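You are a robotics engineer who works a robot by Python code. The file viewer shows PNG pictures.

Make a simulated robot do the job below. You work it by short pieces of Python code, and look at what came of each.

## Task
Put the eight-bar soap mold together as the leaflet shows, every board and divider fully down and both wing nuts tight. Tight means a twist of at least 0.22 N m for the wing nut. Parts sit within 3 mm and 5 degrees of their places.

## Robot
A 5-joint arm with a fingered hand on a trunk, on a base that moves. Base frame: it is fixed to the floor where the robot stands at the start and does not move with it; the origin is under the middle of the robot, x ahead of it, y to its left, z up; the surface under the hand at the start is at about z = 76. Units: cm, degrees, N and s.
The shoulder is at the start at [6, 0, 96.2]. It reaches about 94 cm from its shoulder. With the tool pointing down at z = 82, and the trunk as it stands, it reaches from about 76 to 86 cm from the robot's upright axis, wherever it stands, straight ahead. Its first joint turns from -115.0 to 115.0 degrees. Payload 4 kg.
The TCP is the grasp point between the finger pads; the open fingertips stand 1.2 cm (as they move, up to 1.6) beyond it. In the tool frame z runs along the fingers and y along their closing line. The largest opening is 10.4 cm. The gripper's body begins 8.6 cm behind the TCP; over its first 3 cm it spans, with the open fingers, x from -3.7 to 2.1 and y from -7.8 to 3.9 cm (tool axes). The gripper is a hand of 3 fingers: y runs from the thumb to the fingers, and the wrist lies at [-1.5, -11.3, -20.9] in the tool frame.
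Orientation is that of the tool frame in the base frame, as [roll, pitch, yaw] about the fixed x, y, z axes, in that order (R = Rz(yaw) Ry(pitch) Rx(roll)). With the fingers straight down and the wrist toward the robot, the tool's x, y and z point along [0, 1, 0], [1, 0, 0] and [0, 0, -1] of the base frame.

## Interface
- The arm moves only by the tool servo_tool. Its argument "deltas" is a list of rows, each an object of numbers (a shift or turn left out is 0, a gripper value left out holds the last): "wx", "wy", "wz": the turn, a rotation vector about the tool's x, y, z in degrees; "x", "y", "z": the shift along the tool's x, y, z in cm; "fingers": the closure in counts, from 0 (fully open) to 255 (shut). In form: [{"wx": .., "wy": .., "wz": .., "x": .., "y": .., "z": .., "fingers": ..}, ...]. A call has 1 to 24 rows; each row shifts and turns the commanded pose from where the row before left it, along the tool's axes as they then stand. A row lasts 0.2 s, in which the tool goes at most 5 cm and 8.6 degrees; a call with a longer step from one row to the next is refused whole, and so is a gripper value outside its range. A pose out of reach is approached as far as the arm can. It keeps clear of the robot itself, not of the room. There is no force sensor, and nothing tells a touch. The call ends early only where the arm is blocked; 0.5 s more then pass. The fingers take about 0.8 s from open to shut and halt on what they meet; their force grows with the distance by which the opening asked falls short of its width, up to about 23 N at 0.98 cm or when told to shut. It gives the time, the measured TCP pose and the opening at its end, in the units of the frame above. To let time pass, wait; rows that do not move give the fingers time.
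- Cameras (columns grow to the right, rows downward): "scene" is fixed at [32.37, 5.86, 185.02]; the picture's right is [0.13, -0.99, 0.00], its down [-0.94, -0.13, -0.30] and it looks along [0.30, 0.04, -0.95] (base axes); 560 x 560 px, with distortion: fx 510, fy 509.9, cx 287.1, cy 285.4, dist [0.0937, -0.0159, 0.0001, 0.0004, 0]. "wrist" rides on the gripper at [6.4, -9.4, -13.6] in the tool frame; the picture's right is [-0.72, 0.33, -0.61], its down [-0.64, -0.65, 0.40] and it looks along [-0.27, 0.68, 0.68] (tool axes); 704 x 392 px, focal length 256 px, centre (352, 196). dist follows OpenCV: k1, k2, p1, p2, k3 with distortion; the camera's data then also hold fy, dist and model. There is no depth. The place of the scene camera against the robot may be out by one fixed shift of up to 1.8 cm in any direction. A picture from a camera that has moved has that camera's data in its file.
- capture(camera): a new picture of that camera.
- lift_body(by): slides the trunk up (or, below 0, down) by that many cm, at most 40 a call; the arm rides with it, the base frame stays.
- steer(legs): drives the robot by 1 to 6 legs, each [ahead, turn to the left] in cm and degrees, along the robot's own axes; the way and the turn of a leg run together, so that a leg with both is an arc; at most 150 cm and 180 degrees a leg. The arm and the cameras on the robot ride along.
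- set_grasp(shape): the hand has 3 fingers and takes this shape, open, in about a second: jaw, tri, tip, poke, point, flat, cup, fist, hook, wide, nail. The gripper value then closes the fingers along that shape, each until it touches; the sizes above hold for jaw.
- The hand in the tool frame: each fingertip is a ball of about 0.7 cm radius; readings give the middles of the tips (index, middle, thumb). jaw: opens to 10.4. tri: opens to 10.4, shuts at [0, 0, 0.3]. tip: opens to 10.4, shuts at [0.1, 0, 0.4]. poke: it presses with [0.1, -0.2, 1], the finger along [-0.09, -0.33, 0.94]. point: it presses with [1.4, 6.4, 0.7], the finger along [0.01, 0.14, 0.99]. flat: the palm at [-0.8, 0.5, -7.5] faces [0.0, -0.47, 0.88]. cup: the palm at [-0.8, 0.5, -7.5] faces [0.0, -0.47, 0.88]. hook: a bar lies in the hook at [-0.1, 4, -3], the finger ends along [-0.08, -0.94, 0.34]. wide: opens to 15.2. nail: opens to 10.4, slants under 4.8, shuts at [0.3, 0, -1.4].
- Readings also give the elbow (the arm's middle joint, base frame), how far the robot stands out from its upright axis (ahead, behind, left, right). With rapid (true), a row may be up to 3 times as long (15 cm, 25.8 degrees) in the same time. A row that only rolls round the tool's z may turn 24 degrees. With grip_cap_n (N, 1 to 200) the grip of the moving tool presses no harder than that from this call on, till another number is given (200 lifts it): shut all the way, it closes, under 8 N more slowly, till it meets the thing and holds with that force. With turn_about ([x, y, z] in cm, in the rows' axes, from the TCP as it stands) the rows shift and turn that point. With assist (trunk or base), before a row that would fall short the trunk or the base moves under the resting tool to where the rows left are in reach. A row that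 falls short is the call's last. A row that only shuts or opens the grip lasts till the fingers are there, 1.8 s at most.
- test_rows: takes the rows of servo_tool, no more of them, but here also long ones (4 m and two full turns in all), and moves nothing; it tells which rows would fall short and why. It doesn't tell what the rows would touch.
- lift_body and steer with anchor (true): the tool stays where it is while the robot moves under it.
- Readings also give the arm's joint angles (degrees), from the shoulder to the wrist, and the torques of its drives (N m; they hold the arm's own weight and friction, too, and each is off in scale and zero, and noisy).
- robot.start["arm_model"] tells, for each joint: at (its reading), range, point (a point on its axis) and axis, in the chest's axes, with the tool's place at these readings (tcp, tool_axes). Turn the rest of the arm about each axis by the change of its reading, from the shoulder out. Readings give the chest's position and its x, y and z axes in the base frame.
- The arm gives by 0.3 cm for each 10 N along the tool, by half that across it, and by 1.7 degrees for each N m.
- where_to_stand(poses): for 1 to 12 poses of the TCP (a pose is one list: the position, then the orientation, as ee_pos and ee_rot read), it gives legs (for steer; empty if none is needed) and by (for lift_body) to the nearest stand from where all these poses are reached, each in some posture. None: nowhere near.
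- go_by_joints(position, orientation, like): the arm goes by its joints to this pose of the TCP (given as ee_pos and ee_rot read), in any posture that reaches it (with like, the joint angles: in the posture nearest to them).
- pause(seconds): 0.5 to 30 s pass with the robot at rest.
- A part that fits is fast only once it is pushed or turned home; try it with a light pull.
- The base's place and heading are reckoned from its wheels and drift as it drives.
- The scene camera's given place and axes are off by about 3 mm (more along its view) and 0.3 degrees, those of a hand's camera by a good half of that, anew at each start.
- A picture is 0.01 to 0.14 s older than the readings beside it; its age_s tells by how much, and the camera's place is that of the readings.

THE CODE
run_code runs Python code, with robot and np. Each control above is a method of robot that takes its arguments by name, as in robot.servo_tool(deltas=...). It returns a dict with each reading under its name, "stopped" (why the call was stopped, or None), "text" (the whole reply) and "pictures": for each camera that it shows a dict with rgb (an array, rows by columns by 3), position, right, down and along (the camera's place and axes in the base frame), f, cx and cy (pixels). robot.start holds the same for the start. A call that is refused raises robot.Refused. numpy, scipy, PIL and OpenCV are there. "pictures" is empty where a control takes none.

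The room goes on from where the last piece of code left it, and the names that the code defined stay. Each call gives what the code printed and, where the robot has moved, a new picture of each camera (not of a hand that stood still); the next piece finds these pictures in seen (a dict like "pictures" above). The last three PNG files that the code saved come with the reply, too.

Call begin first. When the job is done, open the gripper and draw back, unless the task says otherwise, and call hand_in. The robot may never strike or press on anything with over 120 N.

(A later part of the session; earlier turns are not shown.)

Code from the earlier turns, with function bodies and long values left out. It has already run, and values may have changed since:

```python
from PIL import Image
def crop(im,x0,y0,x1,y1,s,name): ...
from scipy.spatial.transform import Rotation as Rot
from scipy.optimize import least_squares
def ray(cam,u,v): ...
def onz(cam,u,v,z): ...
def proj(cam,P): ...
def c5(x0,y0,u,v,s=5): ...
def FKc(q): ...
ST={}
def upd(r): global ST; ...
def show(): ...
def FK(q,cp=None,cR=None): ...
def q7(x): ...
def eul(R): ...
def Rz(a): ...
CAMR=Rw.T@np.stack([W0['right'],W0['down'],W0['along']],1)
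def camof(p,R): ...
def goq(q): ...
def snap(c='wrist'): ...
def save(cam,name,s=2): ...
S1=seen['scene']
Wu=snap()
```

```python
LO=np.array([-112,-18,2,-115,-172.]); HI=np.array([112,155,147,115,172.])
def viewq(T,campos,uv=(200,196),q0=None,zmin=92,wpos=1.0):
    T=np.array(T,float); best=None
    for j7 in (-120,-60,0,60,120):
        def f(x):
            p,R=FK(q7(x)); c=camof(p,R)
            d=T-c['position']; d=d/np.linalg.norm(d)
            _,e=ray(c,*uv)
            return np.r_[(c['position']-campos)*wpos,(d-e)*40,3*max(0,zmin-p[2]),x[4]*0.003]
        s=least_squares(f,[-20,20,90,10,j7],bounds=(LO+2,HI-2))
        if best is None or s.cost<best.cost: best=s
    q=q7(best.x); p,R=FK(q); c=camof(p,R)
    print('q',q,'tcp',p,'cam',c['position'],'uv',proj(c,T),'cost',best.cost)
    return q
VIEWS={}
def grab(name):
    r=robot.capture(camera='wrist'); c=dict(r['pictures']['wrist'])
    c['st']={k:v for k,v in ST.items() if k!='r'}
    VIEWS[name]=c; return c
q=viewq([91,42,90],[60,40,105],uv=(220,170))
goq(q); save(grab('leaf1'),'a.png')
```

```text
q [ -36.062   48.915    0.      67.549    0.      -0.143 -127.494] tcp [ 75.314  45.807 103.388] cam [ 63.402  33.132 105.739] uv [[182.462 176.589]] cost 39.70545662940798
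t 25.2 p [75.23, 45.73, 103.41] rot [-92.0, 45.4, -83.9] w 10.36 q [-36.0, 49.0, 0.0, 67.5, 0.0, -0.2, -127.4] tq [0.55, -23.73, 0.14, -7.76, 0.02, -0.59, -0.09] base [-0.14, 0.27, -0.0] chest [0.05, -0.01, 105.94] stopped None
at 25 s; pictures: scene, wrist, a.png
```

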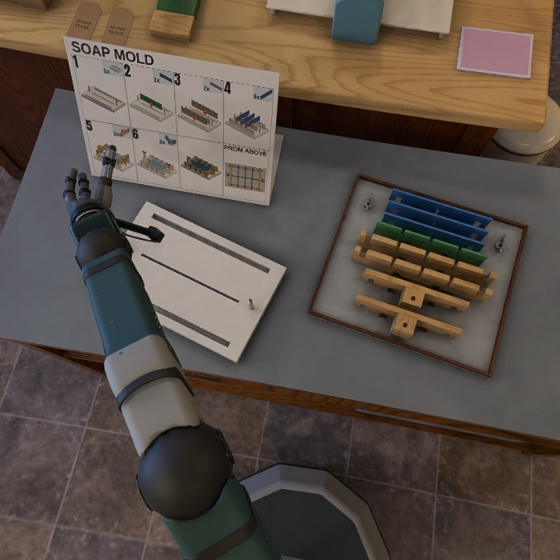

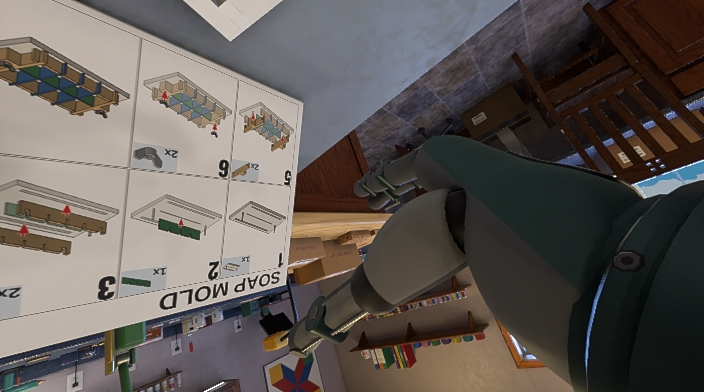

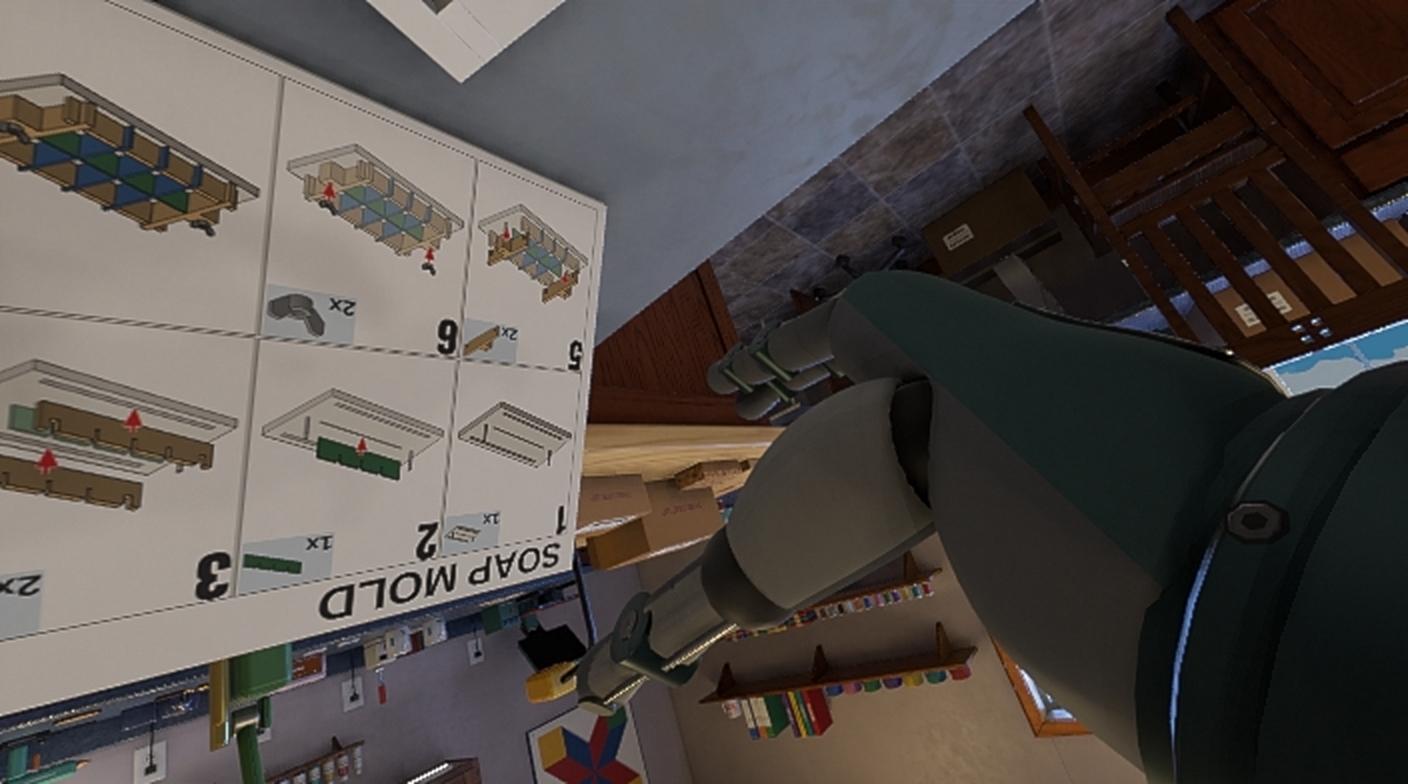

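```python
goq(np.array([-21,49,0,67.5,0,0,-127.5]))
c=grab('leaf2')
im=c['rgb'][::-1,::-1]
Image.fromarray(im[0:392,300:704]).resize((404*3,392*3),Image.LANCZOS).save('a.png')
```

```text
t 26.5 p [84.73, 26.23, 103.26] rot [-92.5, 45.3, -99.4] w 10.36 q [-21.0, 49.1, 0.0, 67.2, 0.0, 0.3, -127.4] tq [0.38, -23.19, 0.17, -7.62, 0.02, -0.85, -0.12] base [-0.14, 0.27, -0.0] chest [0.08, -0.03, 105.94] stopped None
at 26 s; pictures: scene, wrist, a.png
```

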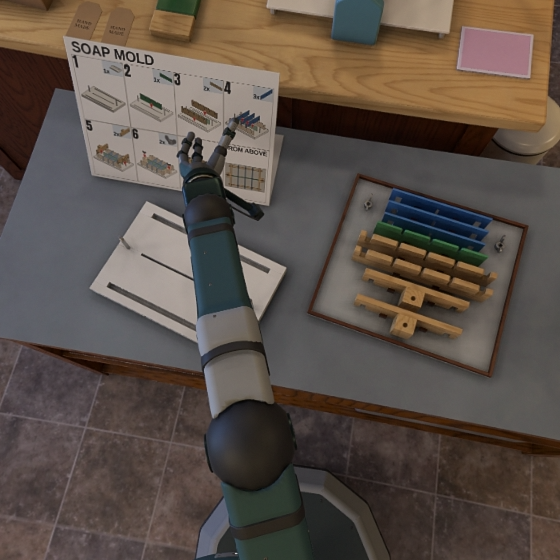

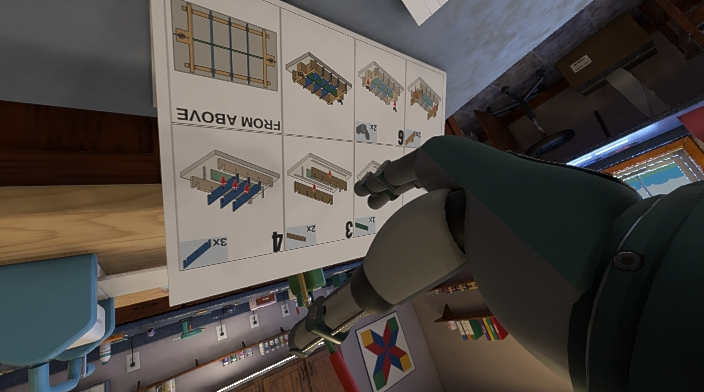

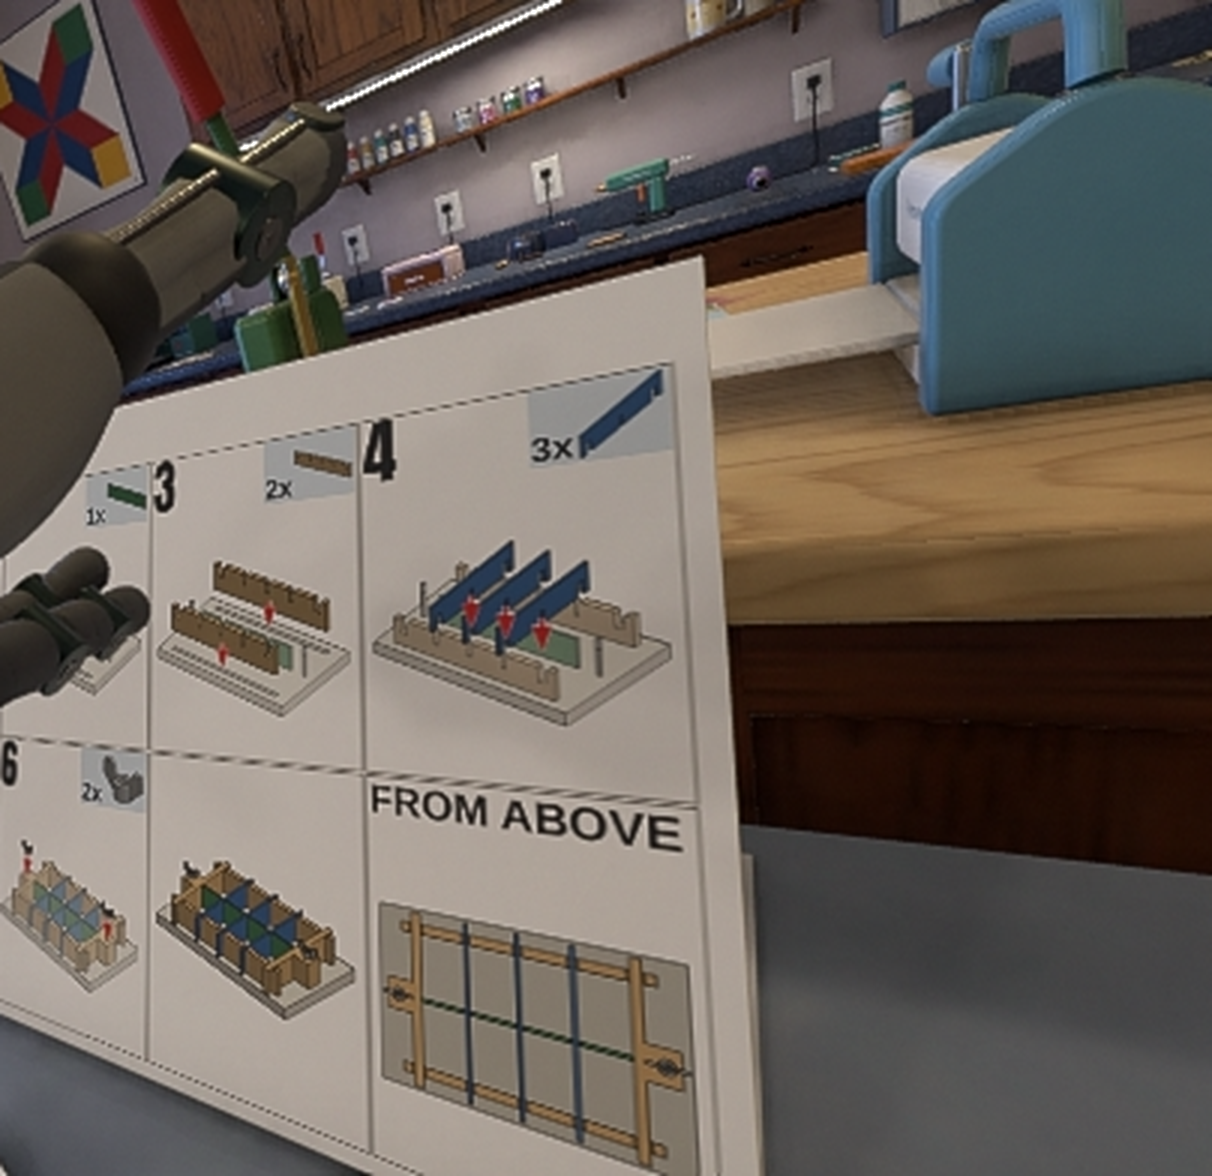

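```python
goq(np.array([-21,15,0,100,0,20,0.]))
PC=np.array([64.8,32,77.8])
qs={}
qs['p1']=viewq(PC,[55,35,107],uv=(200,170))
qs['p2']=viewq(PC+[-3,-9,0],[55,25,104],uv=(220,170),zmin=88)
qs['p3']=viewq(PC+[3,9,0],[58,42,104],uv=(220,170),zmin=88)
qs['t1']=viewq([72,-18,79],[55,-15,108],uv=(200,170))
qs['t2']=viewq([82,-18,79],[72,-15,106],uv=(200,170),zmin=90)
```

```text
t 29.1 p [61.71, 22.94, 106.95] rot [172.1, 0.0, 110.8] w 10.36 q [-20.9, 15.1, 0.0, 99.9, 0.0, 20.1, 0.2] tq [0.13, -14.61, 0.17, -7.64, 0.04, -0.68, -0.05] base [-0.14, 0.27, -0.0] chest [0.06, -0.02, 105.94] stopped None
q [ -42.146   46.721    0.      68.486    0.      54.012 -142.401] tcp [58.122 42.57  92.   ] cam [ 55.65   34.218 107.239] uv [[193.494 169.596]] cost 0.9117869786620034
q [ -34.798   40.229    0.      85.807    0.      43.585 -142.848] tcp [58.672 32.472 88.793] cam [ 55.289  24.558 104.09 ] uv [[217.264 169.811]] cost 0.2917182070181072
q [ -44.234   62.832    0.      43.27     0.      59.761 -143.895] tcp [61.851 49.683 89.533] cam [ 59.218  40.632 104.339] uv [[210.222 169.146]] cost 2.5307165629977524
q [ 23.849  27.573   0.     97.27    0.     13.54  -23.265] tcp [ 63.696 -25.516  96.959] cam [ 54.999 -15.003 108.   ] uv [[200.018 170.023]] cost 0.0024431071316972607
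q [  9.515  45.183   0.     74.622   0.     53.02  136.786] tcp [71.223 -9.617 89.931] cam [ 72.044 -14.948 106.634] uv [[199.825 170.303]] cost 0.3100610231755068
at 29 s; pictures: scene, wrist
```

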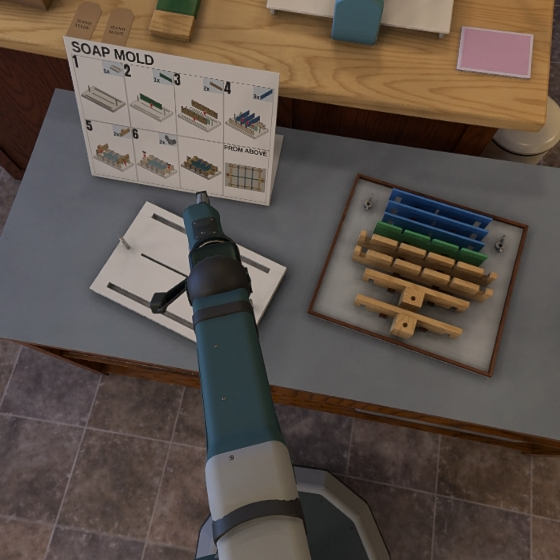

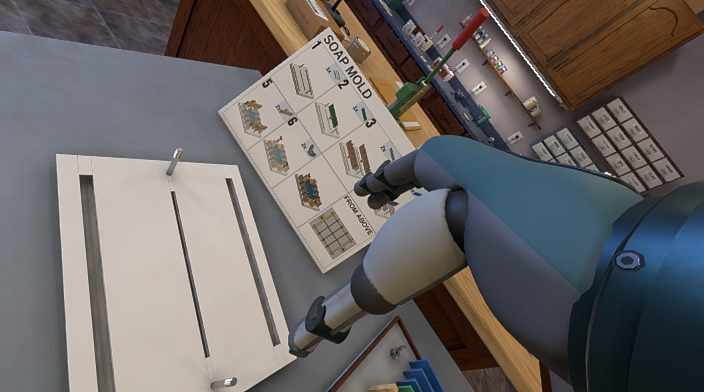

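```python
grab('p0')
def fingers(v,n=1,**kw):
    r=robot.servo_tool(deltas=[{'fingers':float(v)}]*n,**kw); upd(r); return r
ims=[]
for v in (100,150,175,200,215,230,245,255):
    r=fingers(v,2); print(v,r['grip_width'],r['fingertips'],r['ee_pos'],r['ee_rot'],list(r['pictures'].keys()))
    if v in (150,200,230,255):
        c=snap(); ims.append(c['rgb'][120:380,260:520])
Image.fromarray(np.vstack([np.hstack(ims[:2]),np.hstack(ims[2:])])).resize((1300,1300),Image.LANCZOS).save('a.png')
```

```text
100 6.33 [[0.54, 3.78, 0.38], [-1.1, 3.81, 0.38], [0.04, -3.88, 0.29]] [61.76, 22.95, 106.94] [172.1, 0.0, 111.0] []
150 4.07 [[0.57, 2.79, 0.37], [-1.16, 2.91, 0.38], [0.05, -2.92, 0.3]] [61.76, 22.95, 106.95] [172.1, 0.0, 111.0] []
175 3.17 [[0.59, 2.33, 0.43], [-1.08, 2.3, 0.43], [-0.05, -2.33, 0.27]] [61.76, 22.95, 106.95] [172.1, 0.0, 111.0] []
200 2.09 [[0.61, 1.79, 0.35], [-1.1, 1.93, 0.5], [-0.01, -1.81, 0.32]] [61.76, 22.95, 106.95] [172.1, 0.0, 111.0] []
215 1.66 [[0.58, 1.39, 0.45], [-1.14, 1.54, 0.32], [0.03, -1.38, 0.21]] [61.76, 22.95, 106.94] [172.1, 0.0, 111.0] []
230 0.9 [[0.61, 1.18, 0.32], [-1.13, 1.21, 0.44], [0.01, -1.37, 0.32]] [61.76, 22.95, 106.95] [172.1, 0.0, 111.0] []
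245 0.48 [[0.61, 0.81, 0.44], [-1.15, 0.88, 0.39], [-0.01, -0.9, 0.19]] [61.76, 22.95, 106.95] [172.1, 0.0, 111.0] []
255 0.0 [[0.76, 0.24, 0.41], [-0.99, 0.04, 0.27], [-0.06, -0.16, 0.2]] [61.76, 22.95, 106.94] [172.2, -0.1, 111.1] []
at 39 s; pictures: scene, wrist, a.png
```

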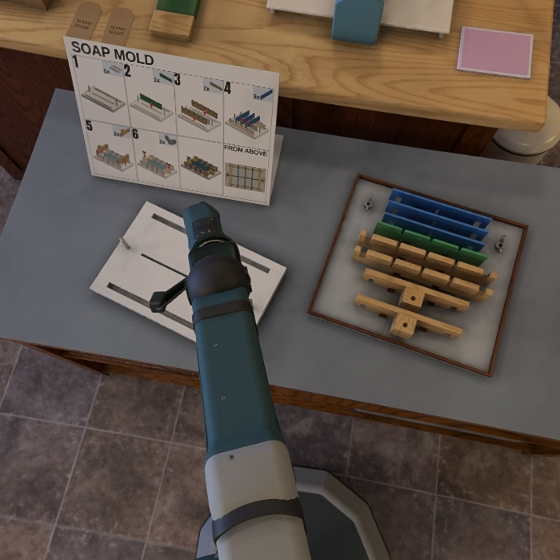

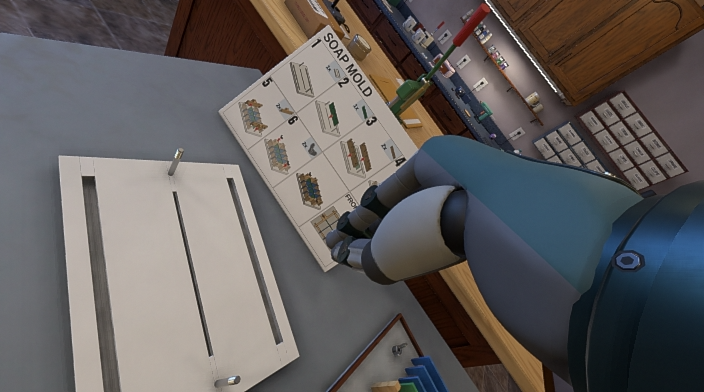

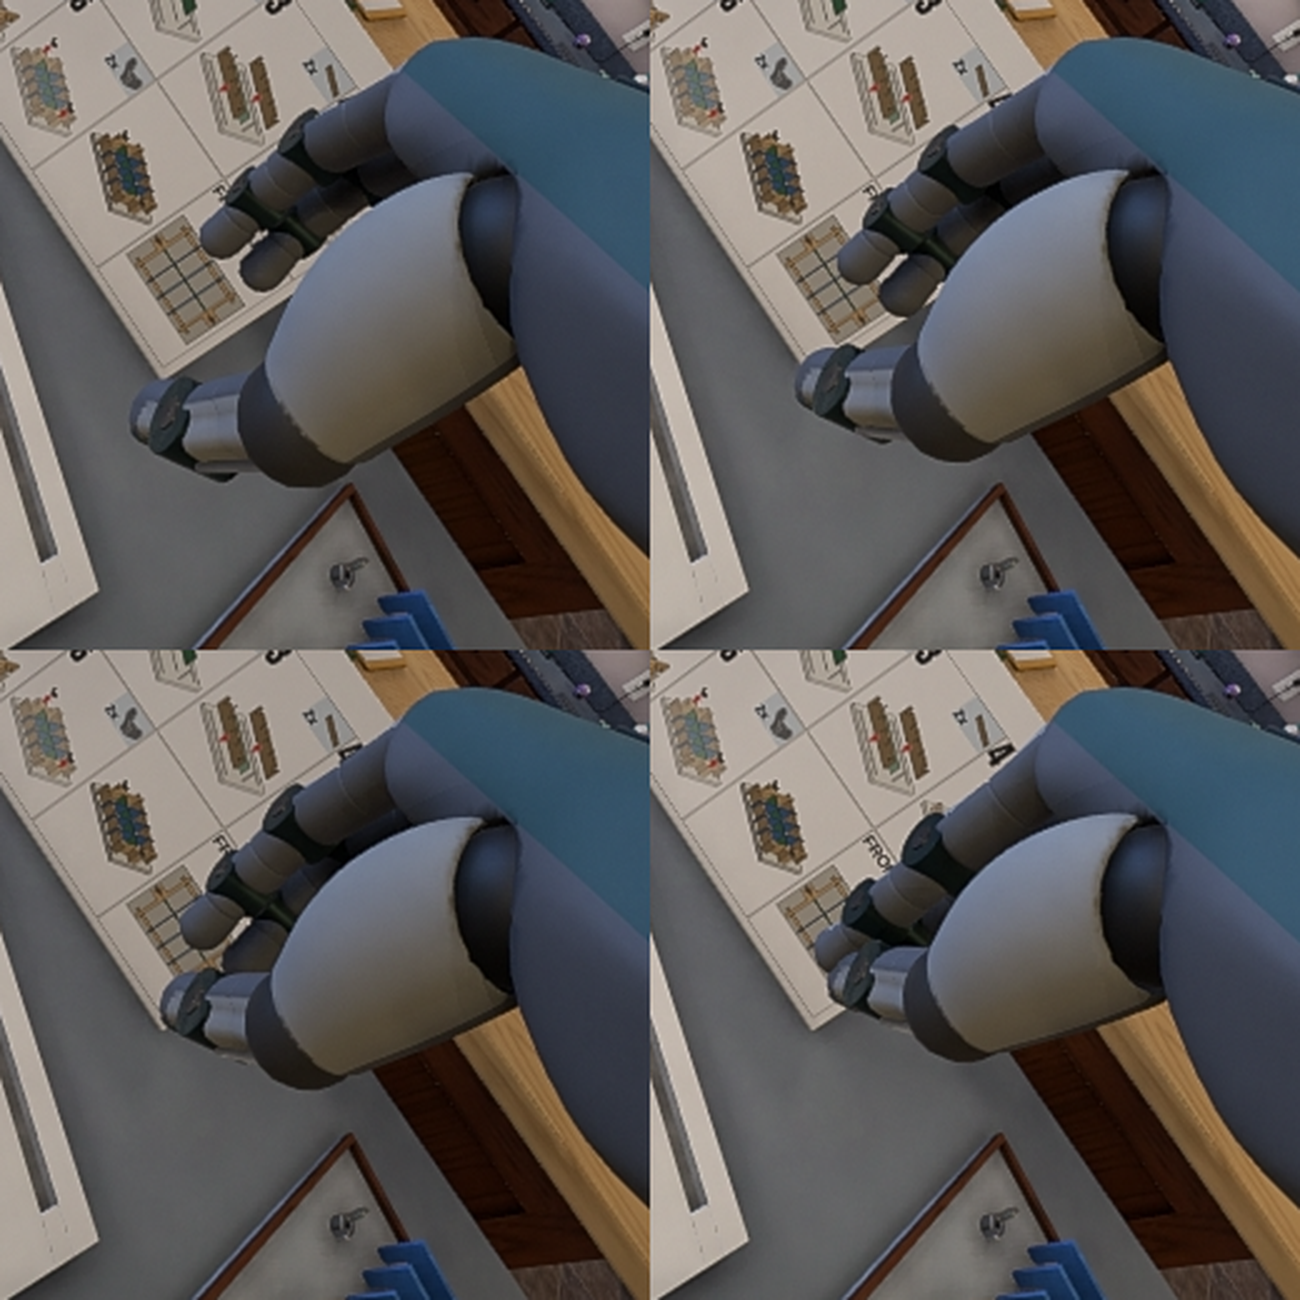

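```python
fingers(225,2)
goq(np.array([-35,25,0,85,0,45,-140.]))
for k in ('p1','p2','p3'):
    goq(qs[k]); save(grab(k),k+'.png')
```

```text
t 43.2 p [60.38, 33.86, 105.9] rot [-123.4, 15.6, -92.2] w 1.25 q [-35.0, 25.1, 0.0, 84.7, 0.0, 45.3, -140.1] tq [0.67, -17.27, 0.14, -7.31, 0.04, -0.24, -0.15] base [-0.14, 0.27, -0.0] chest [0.06, -0.01, 105.94] stopped None
t 44.6 p [58.2, 42.64, 92.0] rot [-134.4, 6.6, -85.1] w 1.26 q [-42.1, 46.9, 0.0, 68.1, 0.0, 54.2, -142.3] tq [-0.08, -22.59, 0.23, -6.64, 0.04, -0.13, -0.11] base [-0.14, 0.27, -0.0] chest [0.06, -0.02, 105.94] stopped None
t 45.7 p [58.58, 32.59, 88.8] rot [-134.6, 6.3, -92.1] w 1.26 q [-34.8, 40.1, 0.0, 86.0, 0.0, 43.3, -142.8] tq [0.64, -20.56, 0.2, -6.11, 0.04, -0.08, -0.16] base [-0.14, 0.27, -0.0] chest [0.07, 0.01, 105.94] stopped None
t 47.4 p [61.82, 49.82, 89.41] rot [-131.5, 8.2, -81.0] w 1.26 q [-44.2, 63.0, 0.0, 43.0, 0.0, 59.9, -144.0] tq [-0.03, -25.6, 0.19, -7.01, 0.04, -0.17, -0.13] base [-0.14, 0.27, -0.0] chest [0.06, -0.01, 105.94] stopped None
at 47 s; pictures: scene, wrist, p1.png, p2.png, p3.png
```

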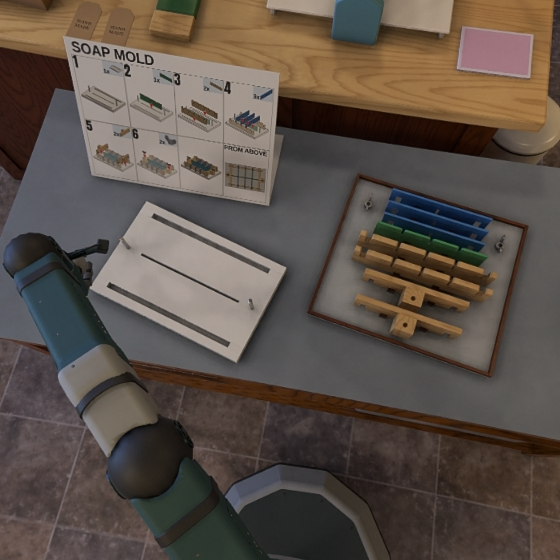

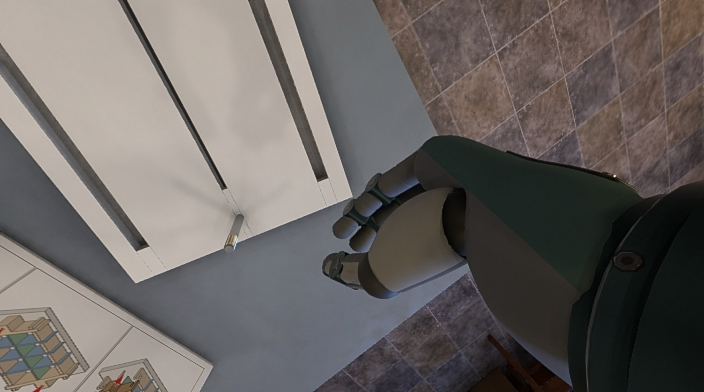

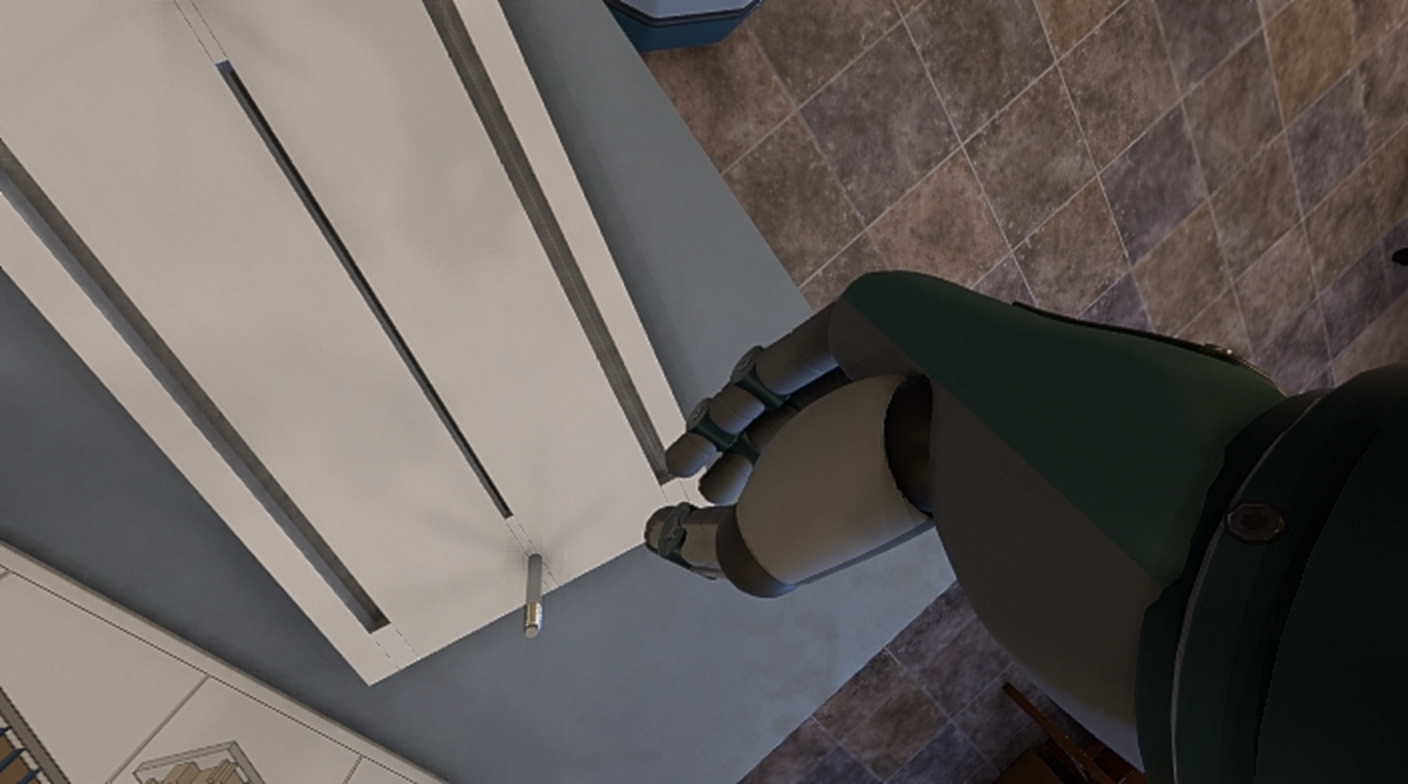

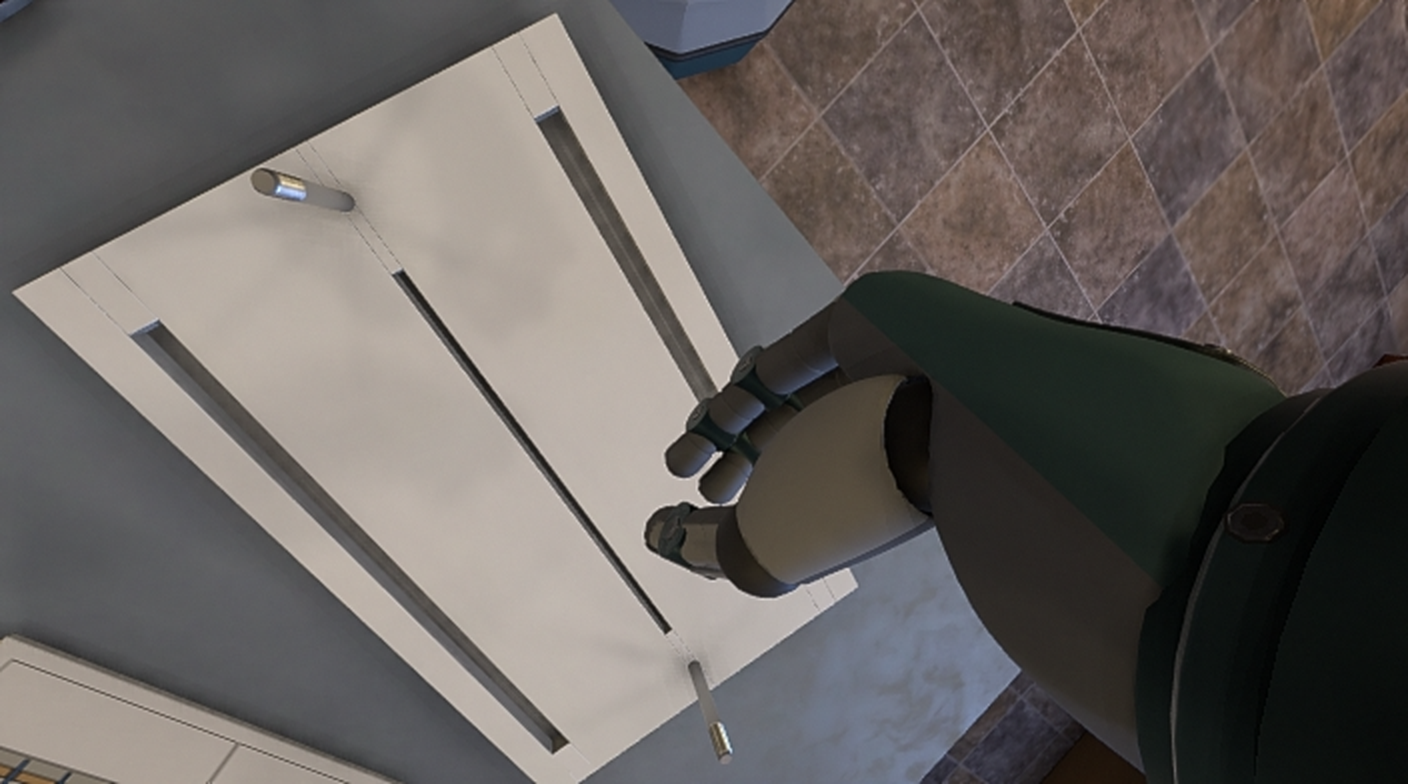

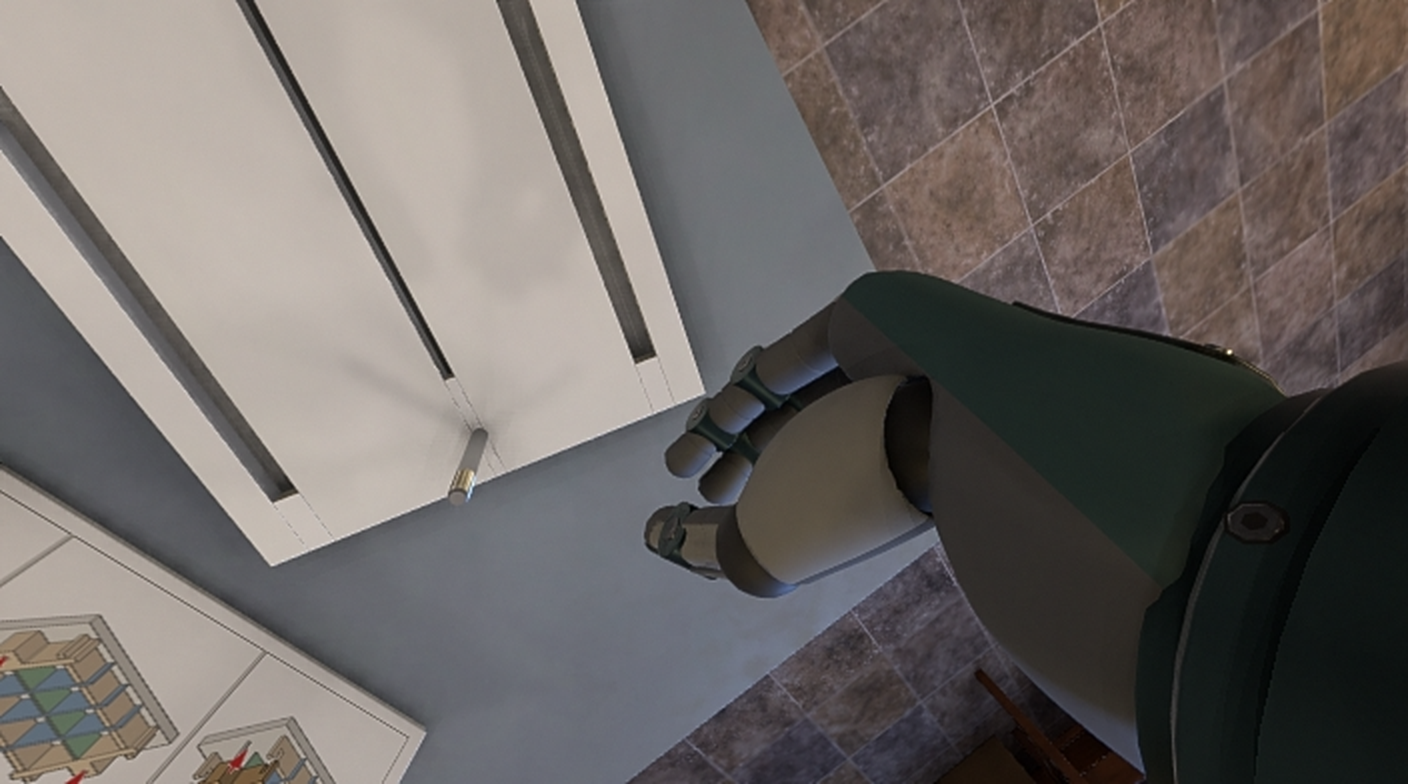

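```python
L=dict(p4=[-30,30,0,90,0,35,0],p5=[-27,42,0,70,0,50,120],p6=[-22,25,0,108,0,20,-30])
for k,q in L.items():
    p,R=FK(np.array(q,float)); c=camof(p,R); print(k,p,proj(c,PC))
    assert p[2]>90
goq(np.array([-35,25,0,85,0,45,-140.]))
for k,q in L.items():
    goq(np.array(q,float)); grab(k)
Image.fromarray(np.vstack([VIEWS[k]['rgb'] for k in L])).save('a.png')
goq(np.array([0,15,0,105,0,20,-25.]))
goq(qs['t1']); save(grab('t1'),'t1.png')
goq(np.array([9.5,30,0,74,0,60,130.]))
goq(qs['t2']); save(grab('t2'),'t2.png')
```

```text
p4 [56.858 31.052 96.146] [[317.302 230.753]]
p5 [67.347 33.791 97.409] [[369.877 219.621]]
p6 [55.834 19.596 90.966] [[326.467 141.342]]
t 49.3 p [60.21, 33.98, 105.93] rot [-123.3, 15.8, -92.1] w 1.26 q [-35.0, 24.9, 0.0, 85.1, 0.0, 44.9, -140.1] tq [0.71, -17.07, 0.27, -7.47, 0.01, -0.26, -0.14] base [-0.14, 0.27, -0.0] chest [0.07, 0.0, 105.94] stopped None
t 52.3 p [56.88, 31.11, 96.16] rot [-168.1, 0.0, 120.1] w 1.26 q [-30.0, 30.1, 0.0, 89.8, 0.0, 35.1, -0.2] tq [0.75, -17.97, 0.15, -7.12, 0.01, -0.31, -0.03] base [-0.14, 0.27, -0.0] chest [0.06, -0.01, 105.94] stopped None
t 54.8 p [67.37, 33.85, 97.5] rot [-133.5, -15.6, -4.7] w 1.26 q [-27.0, 42.0, 0.0, 69.9, 0.0, 50.1, 120.3] tq [0.7, -21.65, 0.27, -6.96, 0.0, -0.37, -0.16] base [-0.14, 0.27, -0.0] chest [0.06, -0.01, 105.94] stopped None
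t 57.8 p [55.73, 19.56, 90.94] rot [-166.9, 13.2, 139.2] w 1.26 q [-21.9, 25.0, 0.0, 108.0, 0.0, 19.8, -30.1] tq [-0.32, -16.33, 0.14, -6.57, 0.03, -0.48, -0.07] base [-0.14, 0.27, -0.0] chest [0.06, -0.01, 105.94] stopped None
t 59.3 p [63.25, -0.07, 102.83] rot [179.9, 15.6, 109.5] w 1.26 q [0.0, 15.0, 0.0, 104.8, 0.0, 20.3, -25.0] tq [0.48, -14.82, 0.23, -6.93, 0.03, -0.68, -0.08] base [-0.14, 0.27, -0.0] chest [0.05, -0.03, 105.94] stopped None
t 60.7 p [63.65, -25.38, 96.82] rot [177.8, 15.2, 84.3] w 1.26 q [23.8, 27.7, 0.0, 97.1, 0.0, 13.6, -23.4] tq [0.54, -18.33, 0.18, -6.76, 0.03, -0.68, -0.07] base [-0.14, 0.27, -0.0] chest [0.06, -0.02, 105.94] stopped None
t 63.9 p [70.76, -9.17, 106.77] rot [-132.6, -12.1, -50.4] w 1.26 q [9.5, 30.1, 0.0, 73.9, 0.0, 60.1, 129.9] tq [-0.32, -19.48, 0.26, -7.12, 0.06, -0.32, -0.13] base [-0.14, 0.27, -0.0] chest [0.06, -0.03, 105.94] stopped None
t 65.2 p [71.16, -9.65, 89.93] rot [-137.5, -5.1, -56.3] w 1.26 q [9.5, 45.2, 0.0, 74.7, 0.0, 52.8, 136.5] tq [0.27, -22.33, 0.21, -6.83, 0.01, -0.03, -0.14] base [-0.14, 0.27, -0.0] chest [0.07, -0.03, 105.94] stopped None
at 65 s; pictures: scene, wrist, a.png, t1.png, t2.png
```

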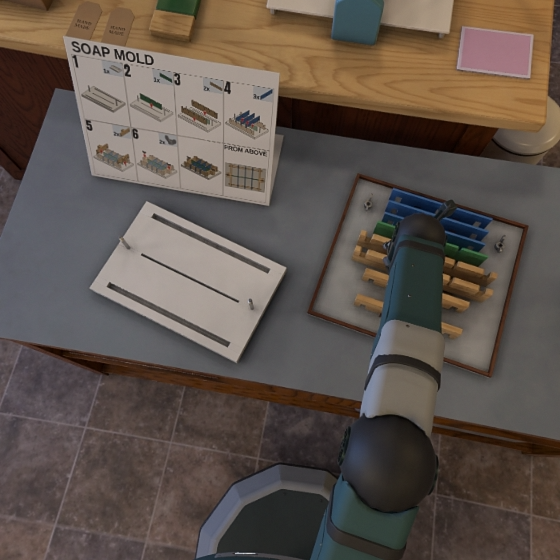

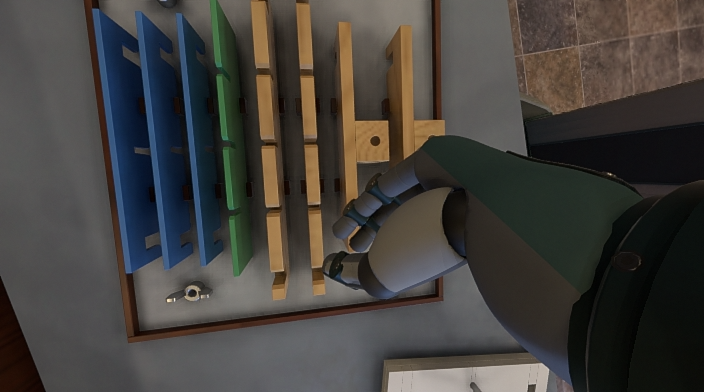

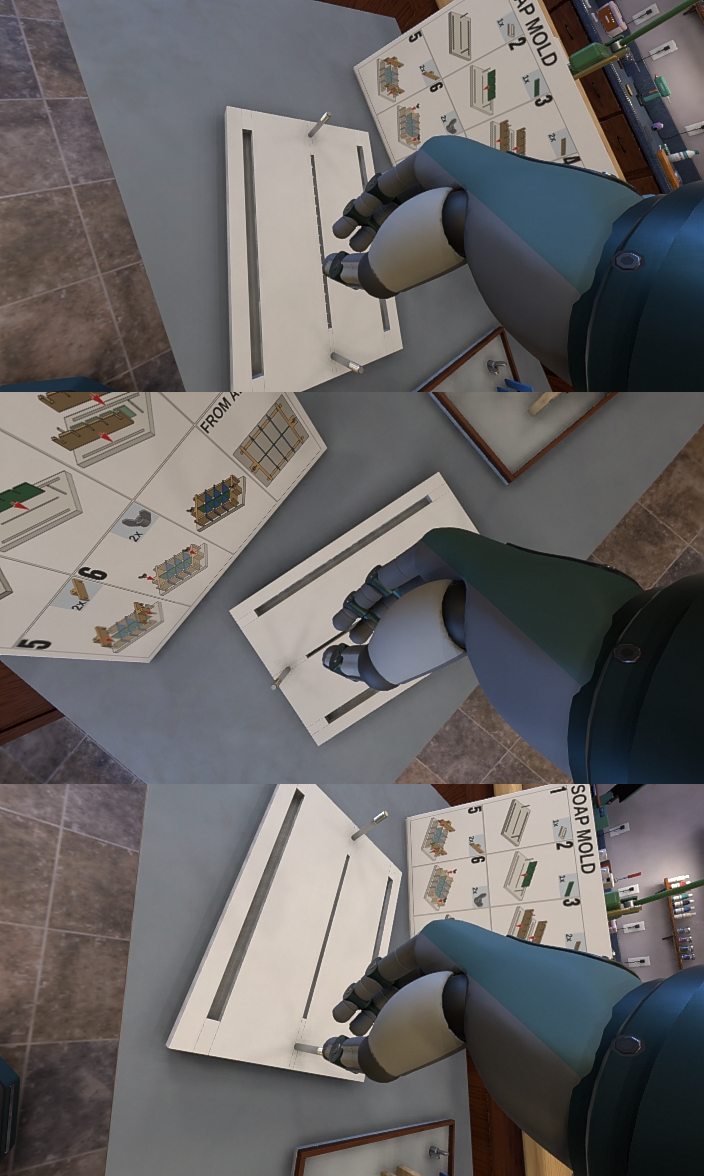

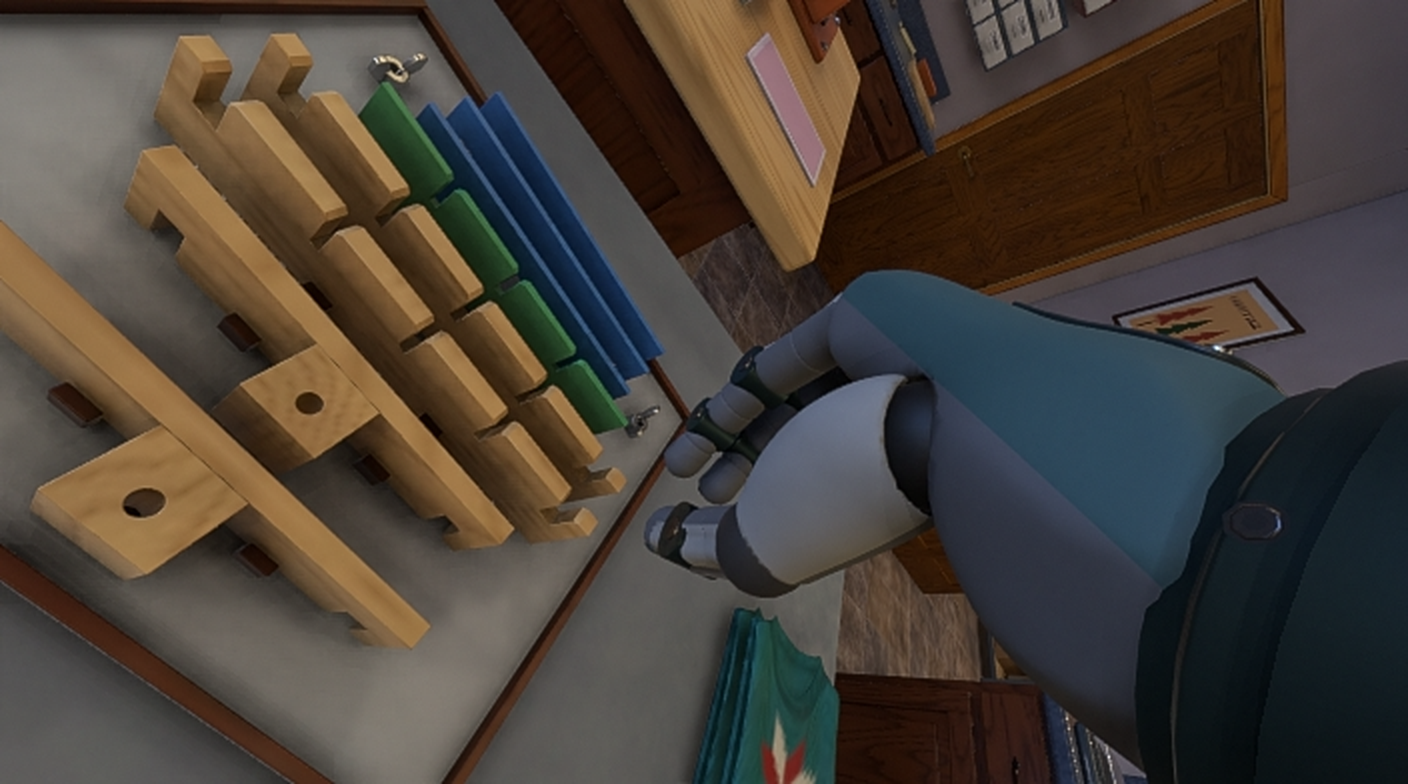

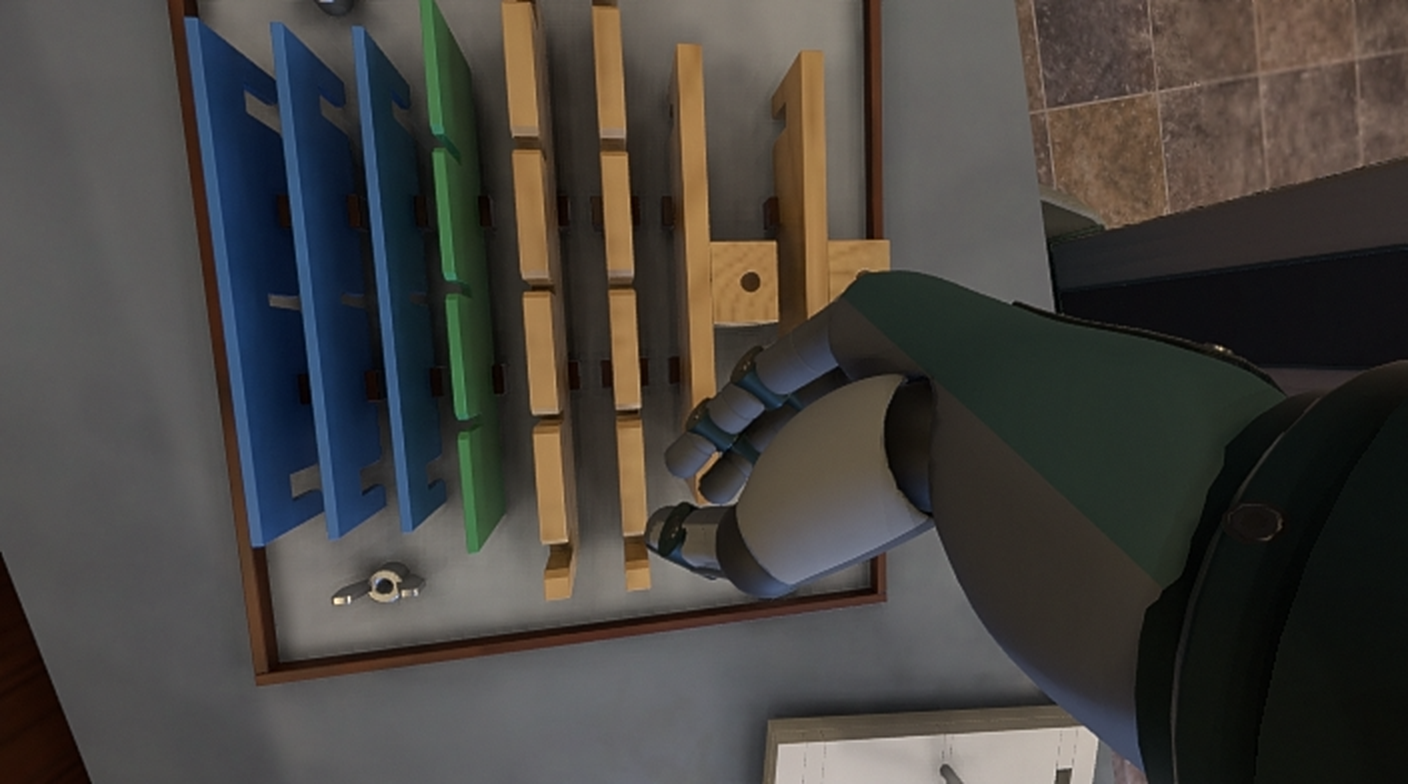

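```python
goq(np.array([9.5,30,0,74,0,60,130.]))
for k,c in VIEWS.items():
    st=c['st']; A=np.stack([c['right'],c['down'],c['along']],1)
    pf,Rf=FK(st['q'],st['cp'],st['cR'])
    print(k,st['R'].T@(c['position']-st['p']),np.degrees(Rot.from_matrix(CAMR.T@st['R'].T@A).as_rotvec()),'FKerr',st['p']-pf,np.degrees(Rot.from_matrix(Rf.T@st['R']).as_rotvec()))
r=robot.capture(camera='wrist'); print(r.keys()); print(r['text'])
```

```text
t 66.4 p [70.74, -9.08, 106.86] rot [-132.7, -12.0, -50.7] w 1.26 q [9.5, 30.2, 0.0, 73.5, 0.0, 60.5, 130.1] tq [-0.35, -18.85, 0.17, -7.64, 0.03, -0.19, -0.14] base [-0.14, 0.27, -0.0] chest [0.1, -0.03, 105.93] stopped None
leaf1 [  6.453  -9.274 -13.343] [-0.09  -0.065  0.118] FKerr [-0.142 -0.014  0.074] [-0.008 -0.129 -0.015]
leaf2 [  6.425  -9.385 -13.432] [ 0.047 -0.11   0.008] FKerr [-0.176 -0.011 -0.005] [0.051 0.024 0.033]
p0 [  6.331  -9.286 -13.565] [-0.021 -0.067  0.045] FKerr [-0.123  0.042 -0.026] [ 0.003 -0.131 -0.065]
p1 [  6.47   -9.385 -13.457] [ 0.065  0.048 -0.063] FKerr [-0.039  0.041 -0.042] [ 0.014 -0.012  0.001]
p2 [  6.574  -9.507 -13.416] [-0.071  0.073 -0.041] FKerr [-0.108  0.079 -0.022] [-0.055  0.177  0.071]
p3 [  6.599  -9.496 -13.497] [-0.063  0.062 -0.   ] FKerr [-0.085  0.133 -0.083] [ 0.017  0.042 -0.006]
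p4 [  6.232  -9.308 -13.593] [-0.154  0.039 -0.129] FKerr [-0.043  0.035 -0.005] [-0.099  0.106  0.056]
p5 [  6.409  -9.355 -13.41 ] [ 0.027  0.23  -0.131] FKerr [-0.009  0.061  0.027] [ 0.16   0.179 -0.005]
p6 [  6.163  -9.199 -13.475] [-0.029  0.083 -0.088] FKerr [-0.215  0.027 -0.052] [ 0.064  0.052 -0.041]
t1 [  6.336  -9.215 -13.587] [-0.148  0.159 -0.045] FKerr [-0.13   0.117 -0.115] [-0.066  0.098 -0.159]
t2 [  6.463  -9.465 -13.422] [0.002 0.038 0.042] FKerr [-0.102 -0.056  0.055] [ 0.185  0.111 -0.015]
dict_keys(['stopped', 'text', 'taken', 'pictures'])
taken
at 66 s; pictures: scene, wrist
```

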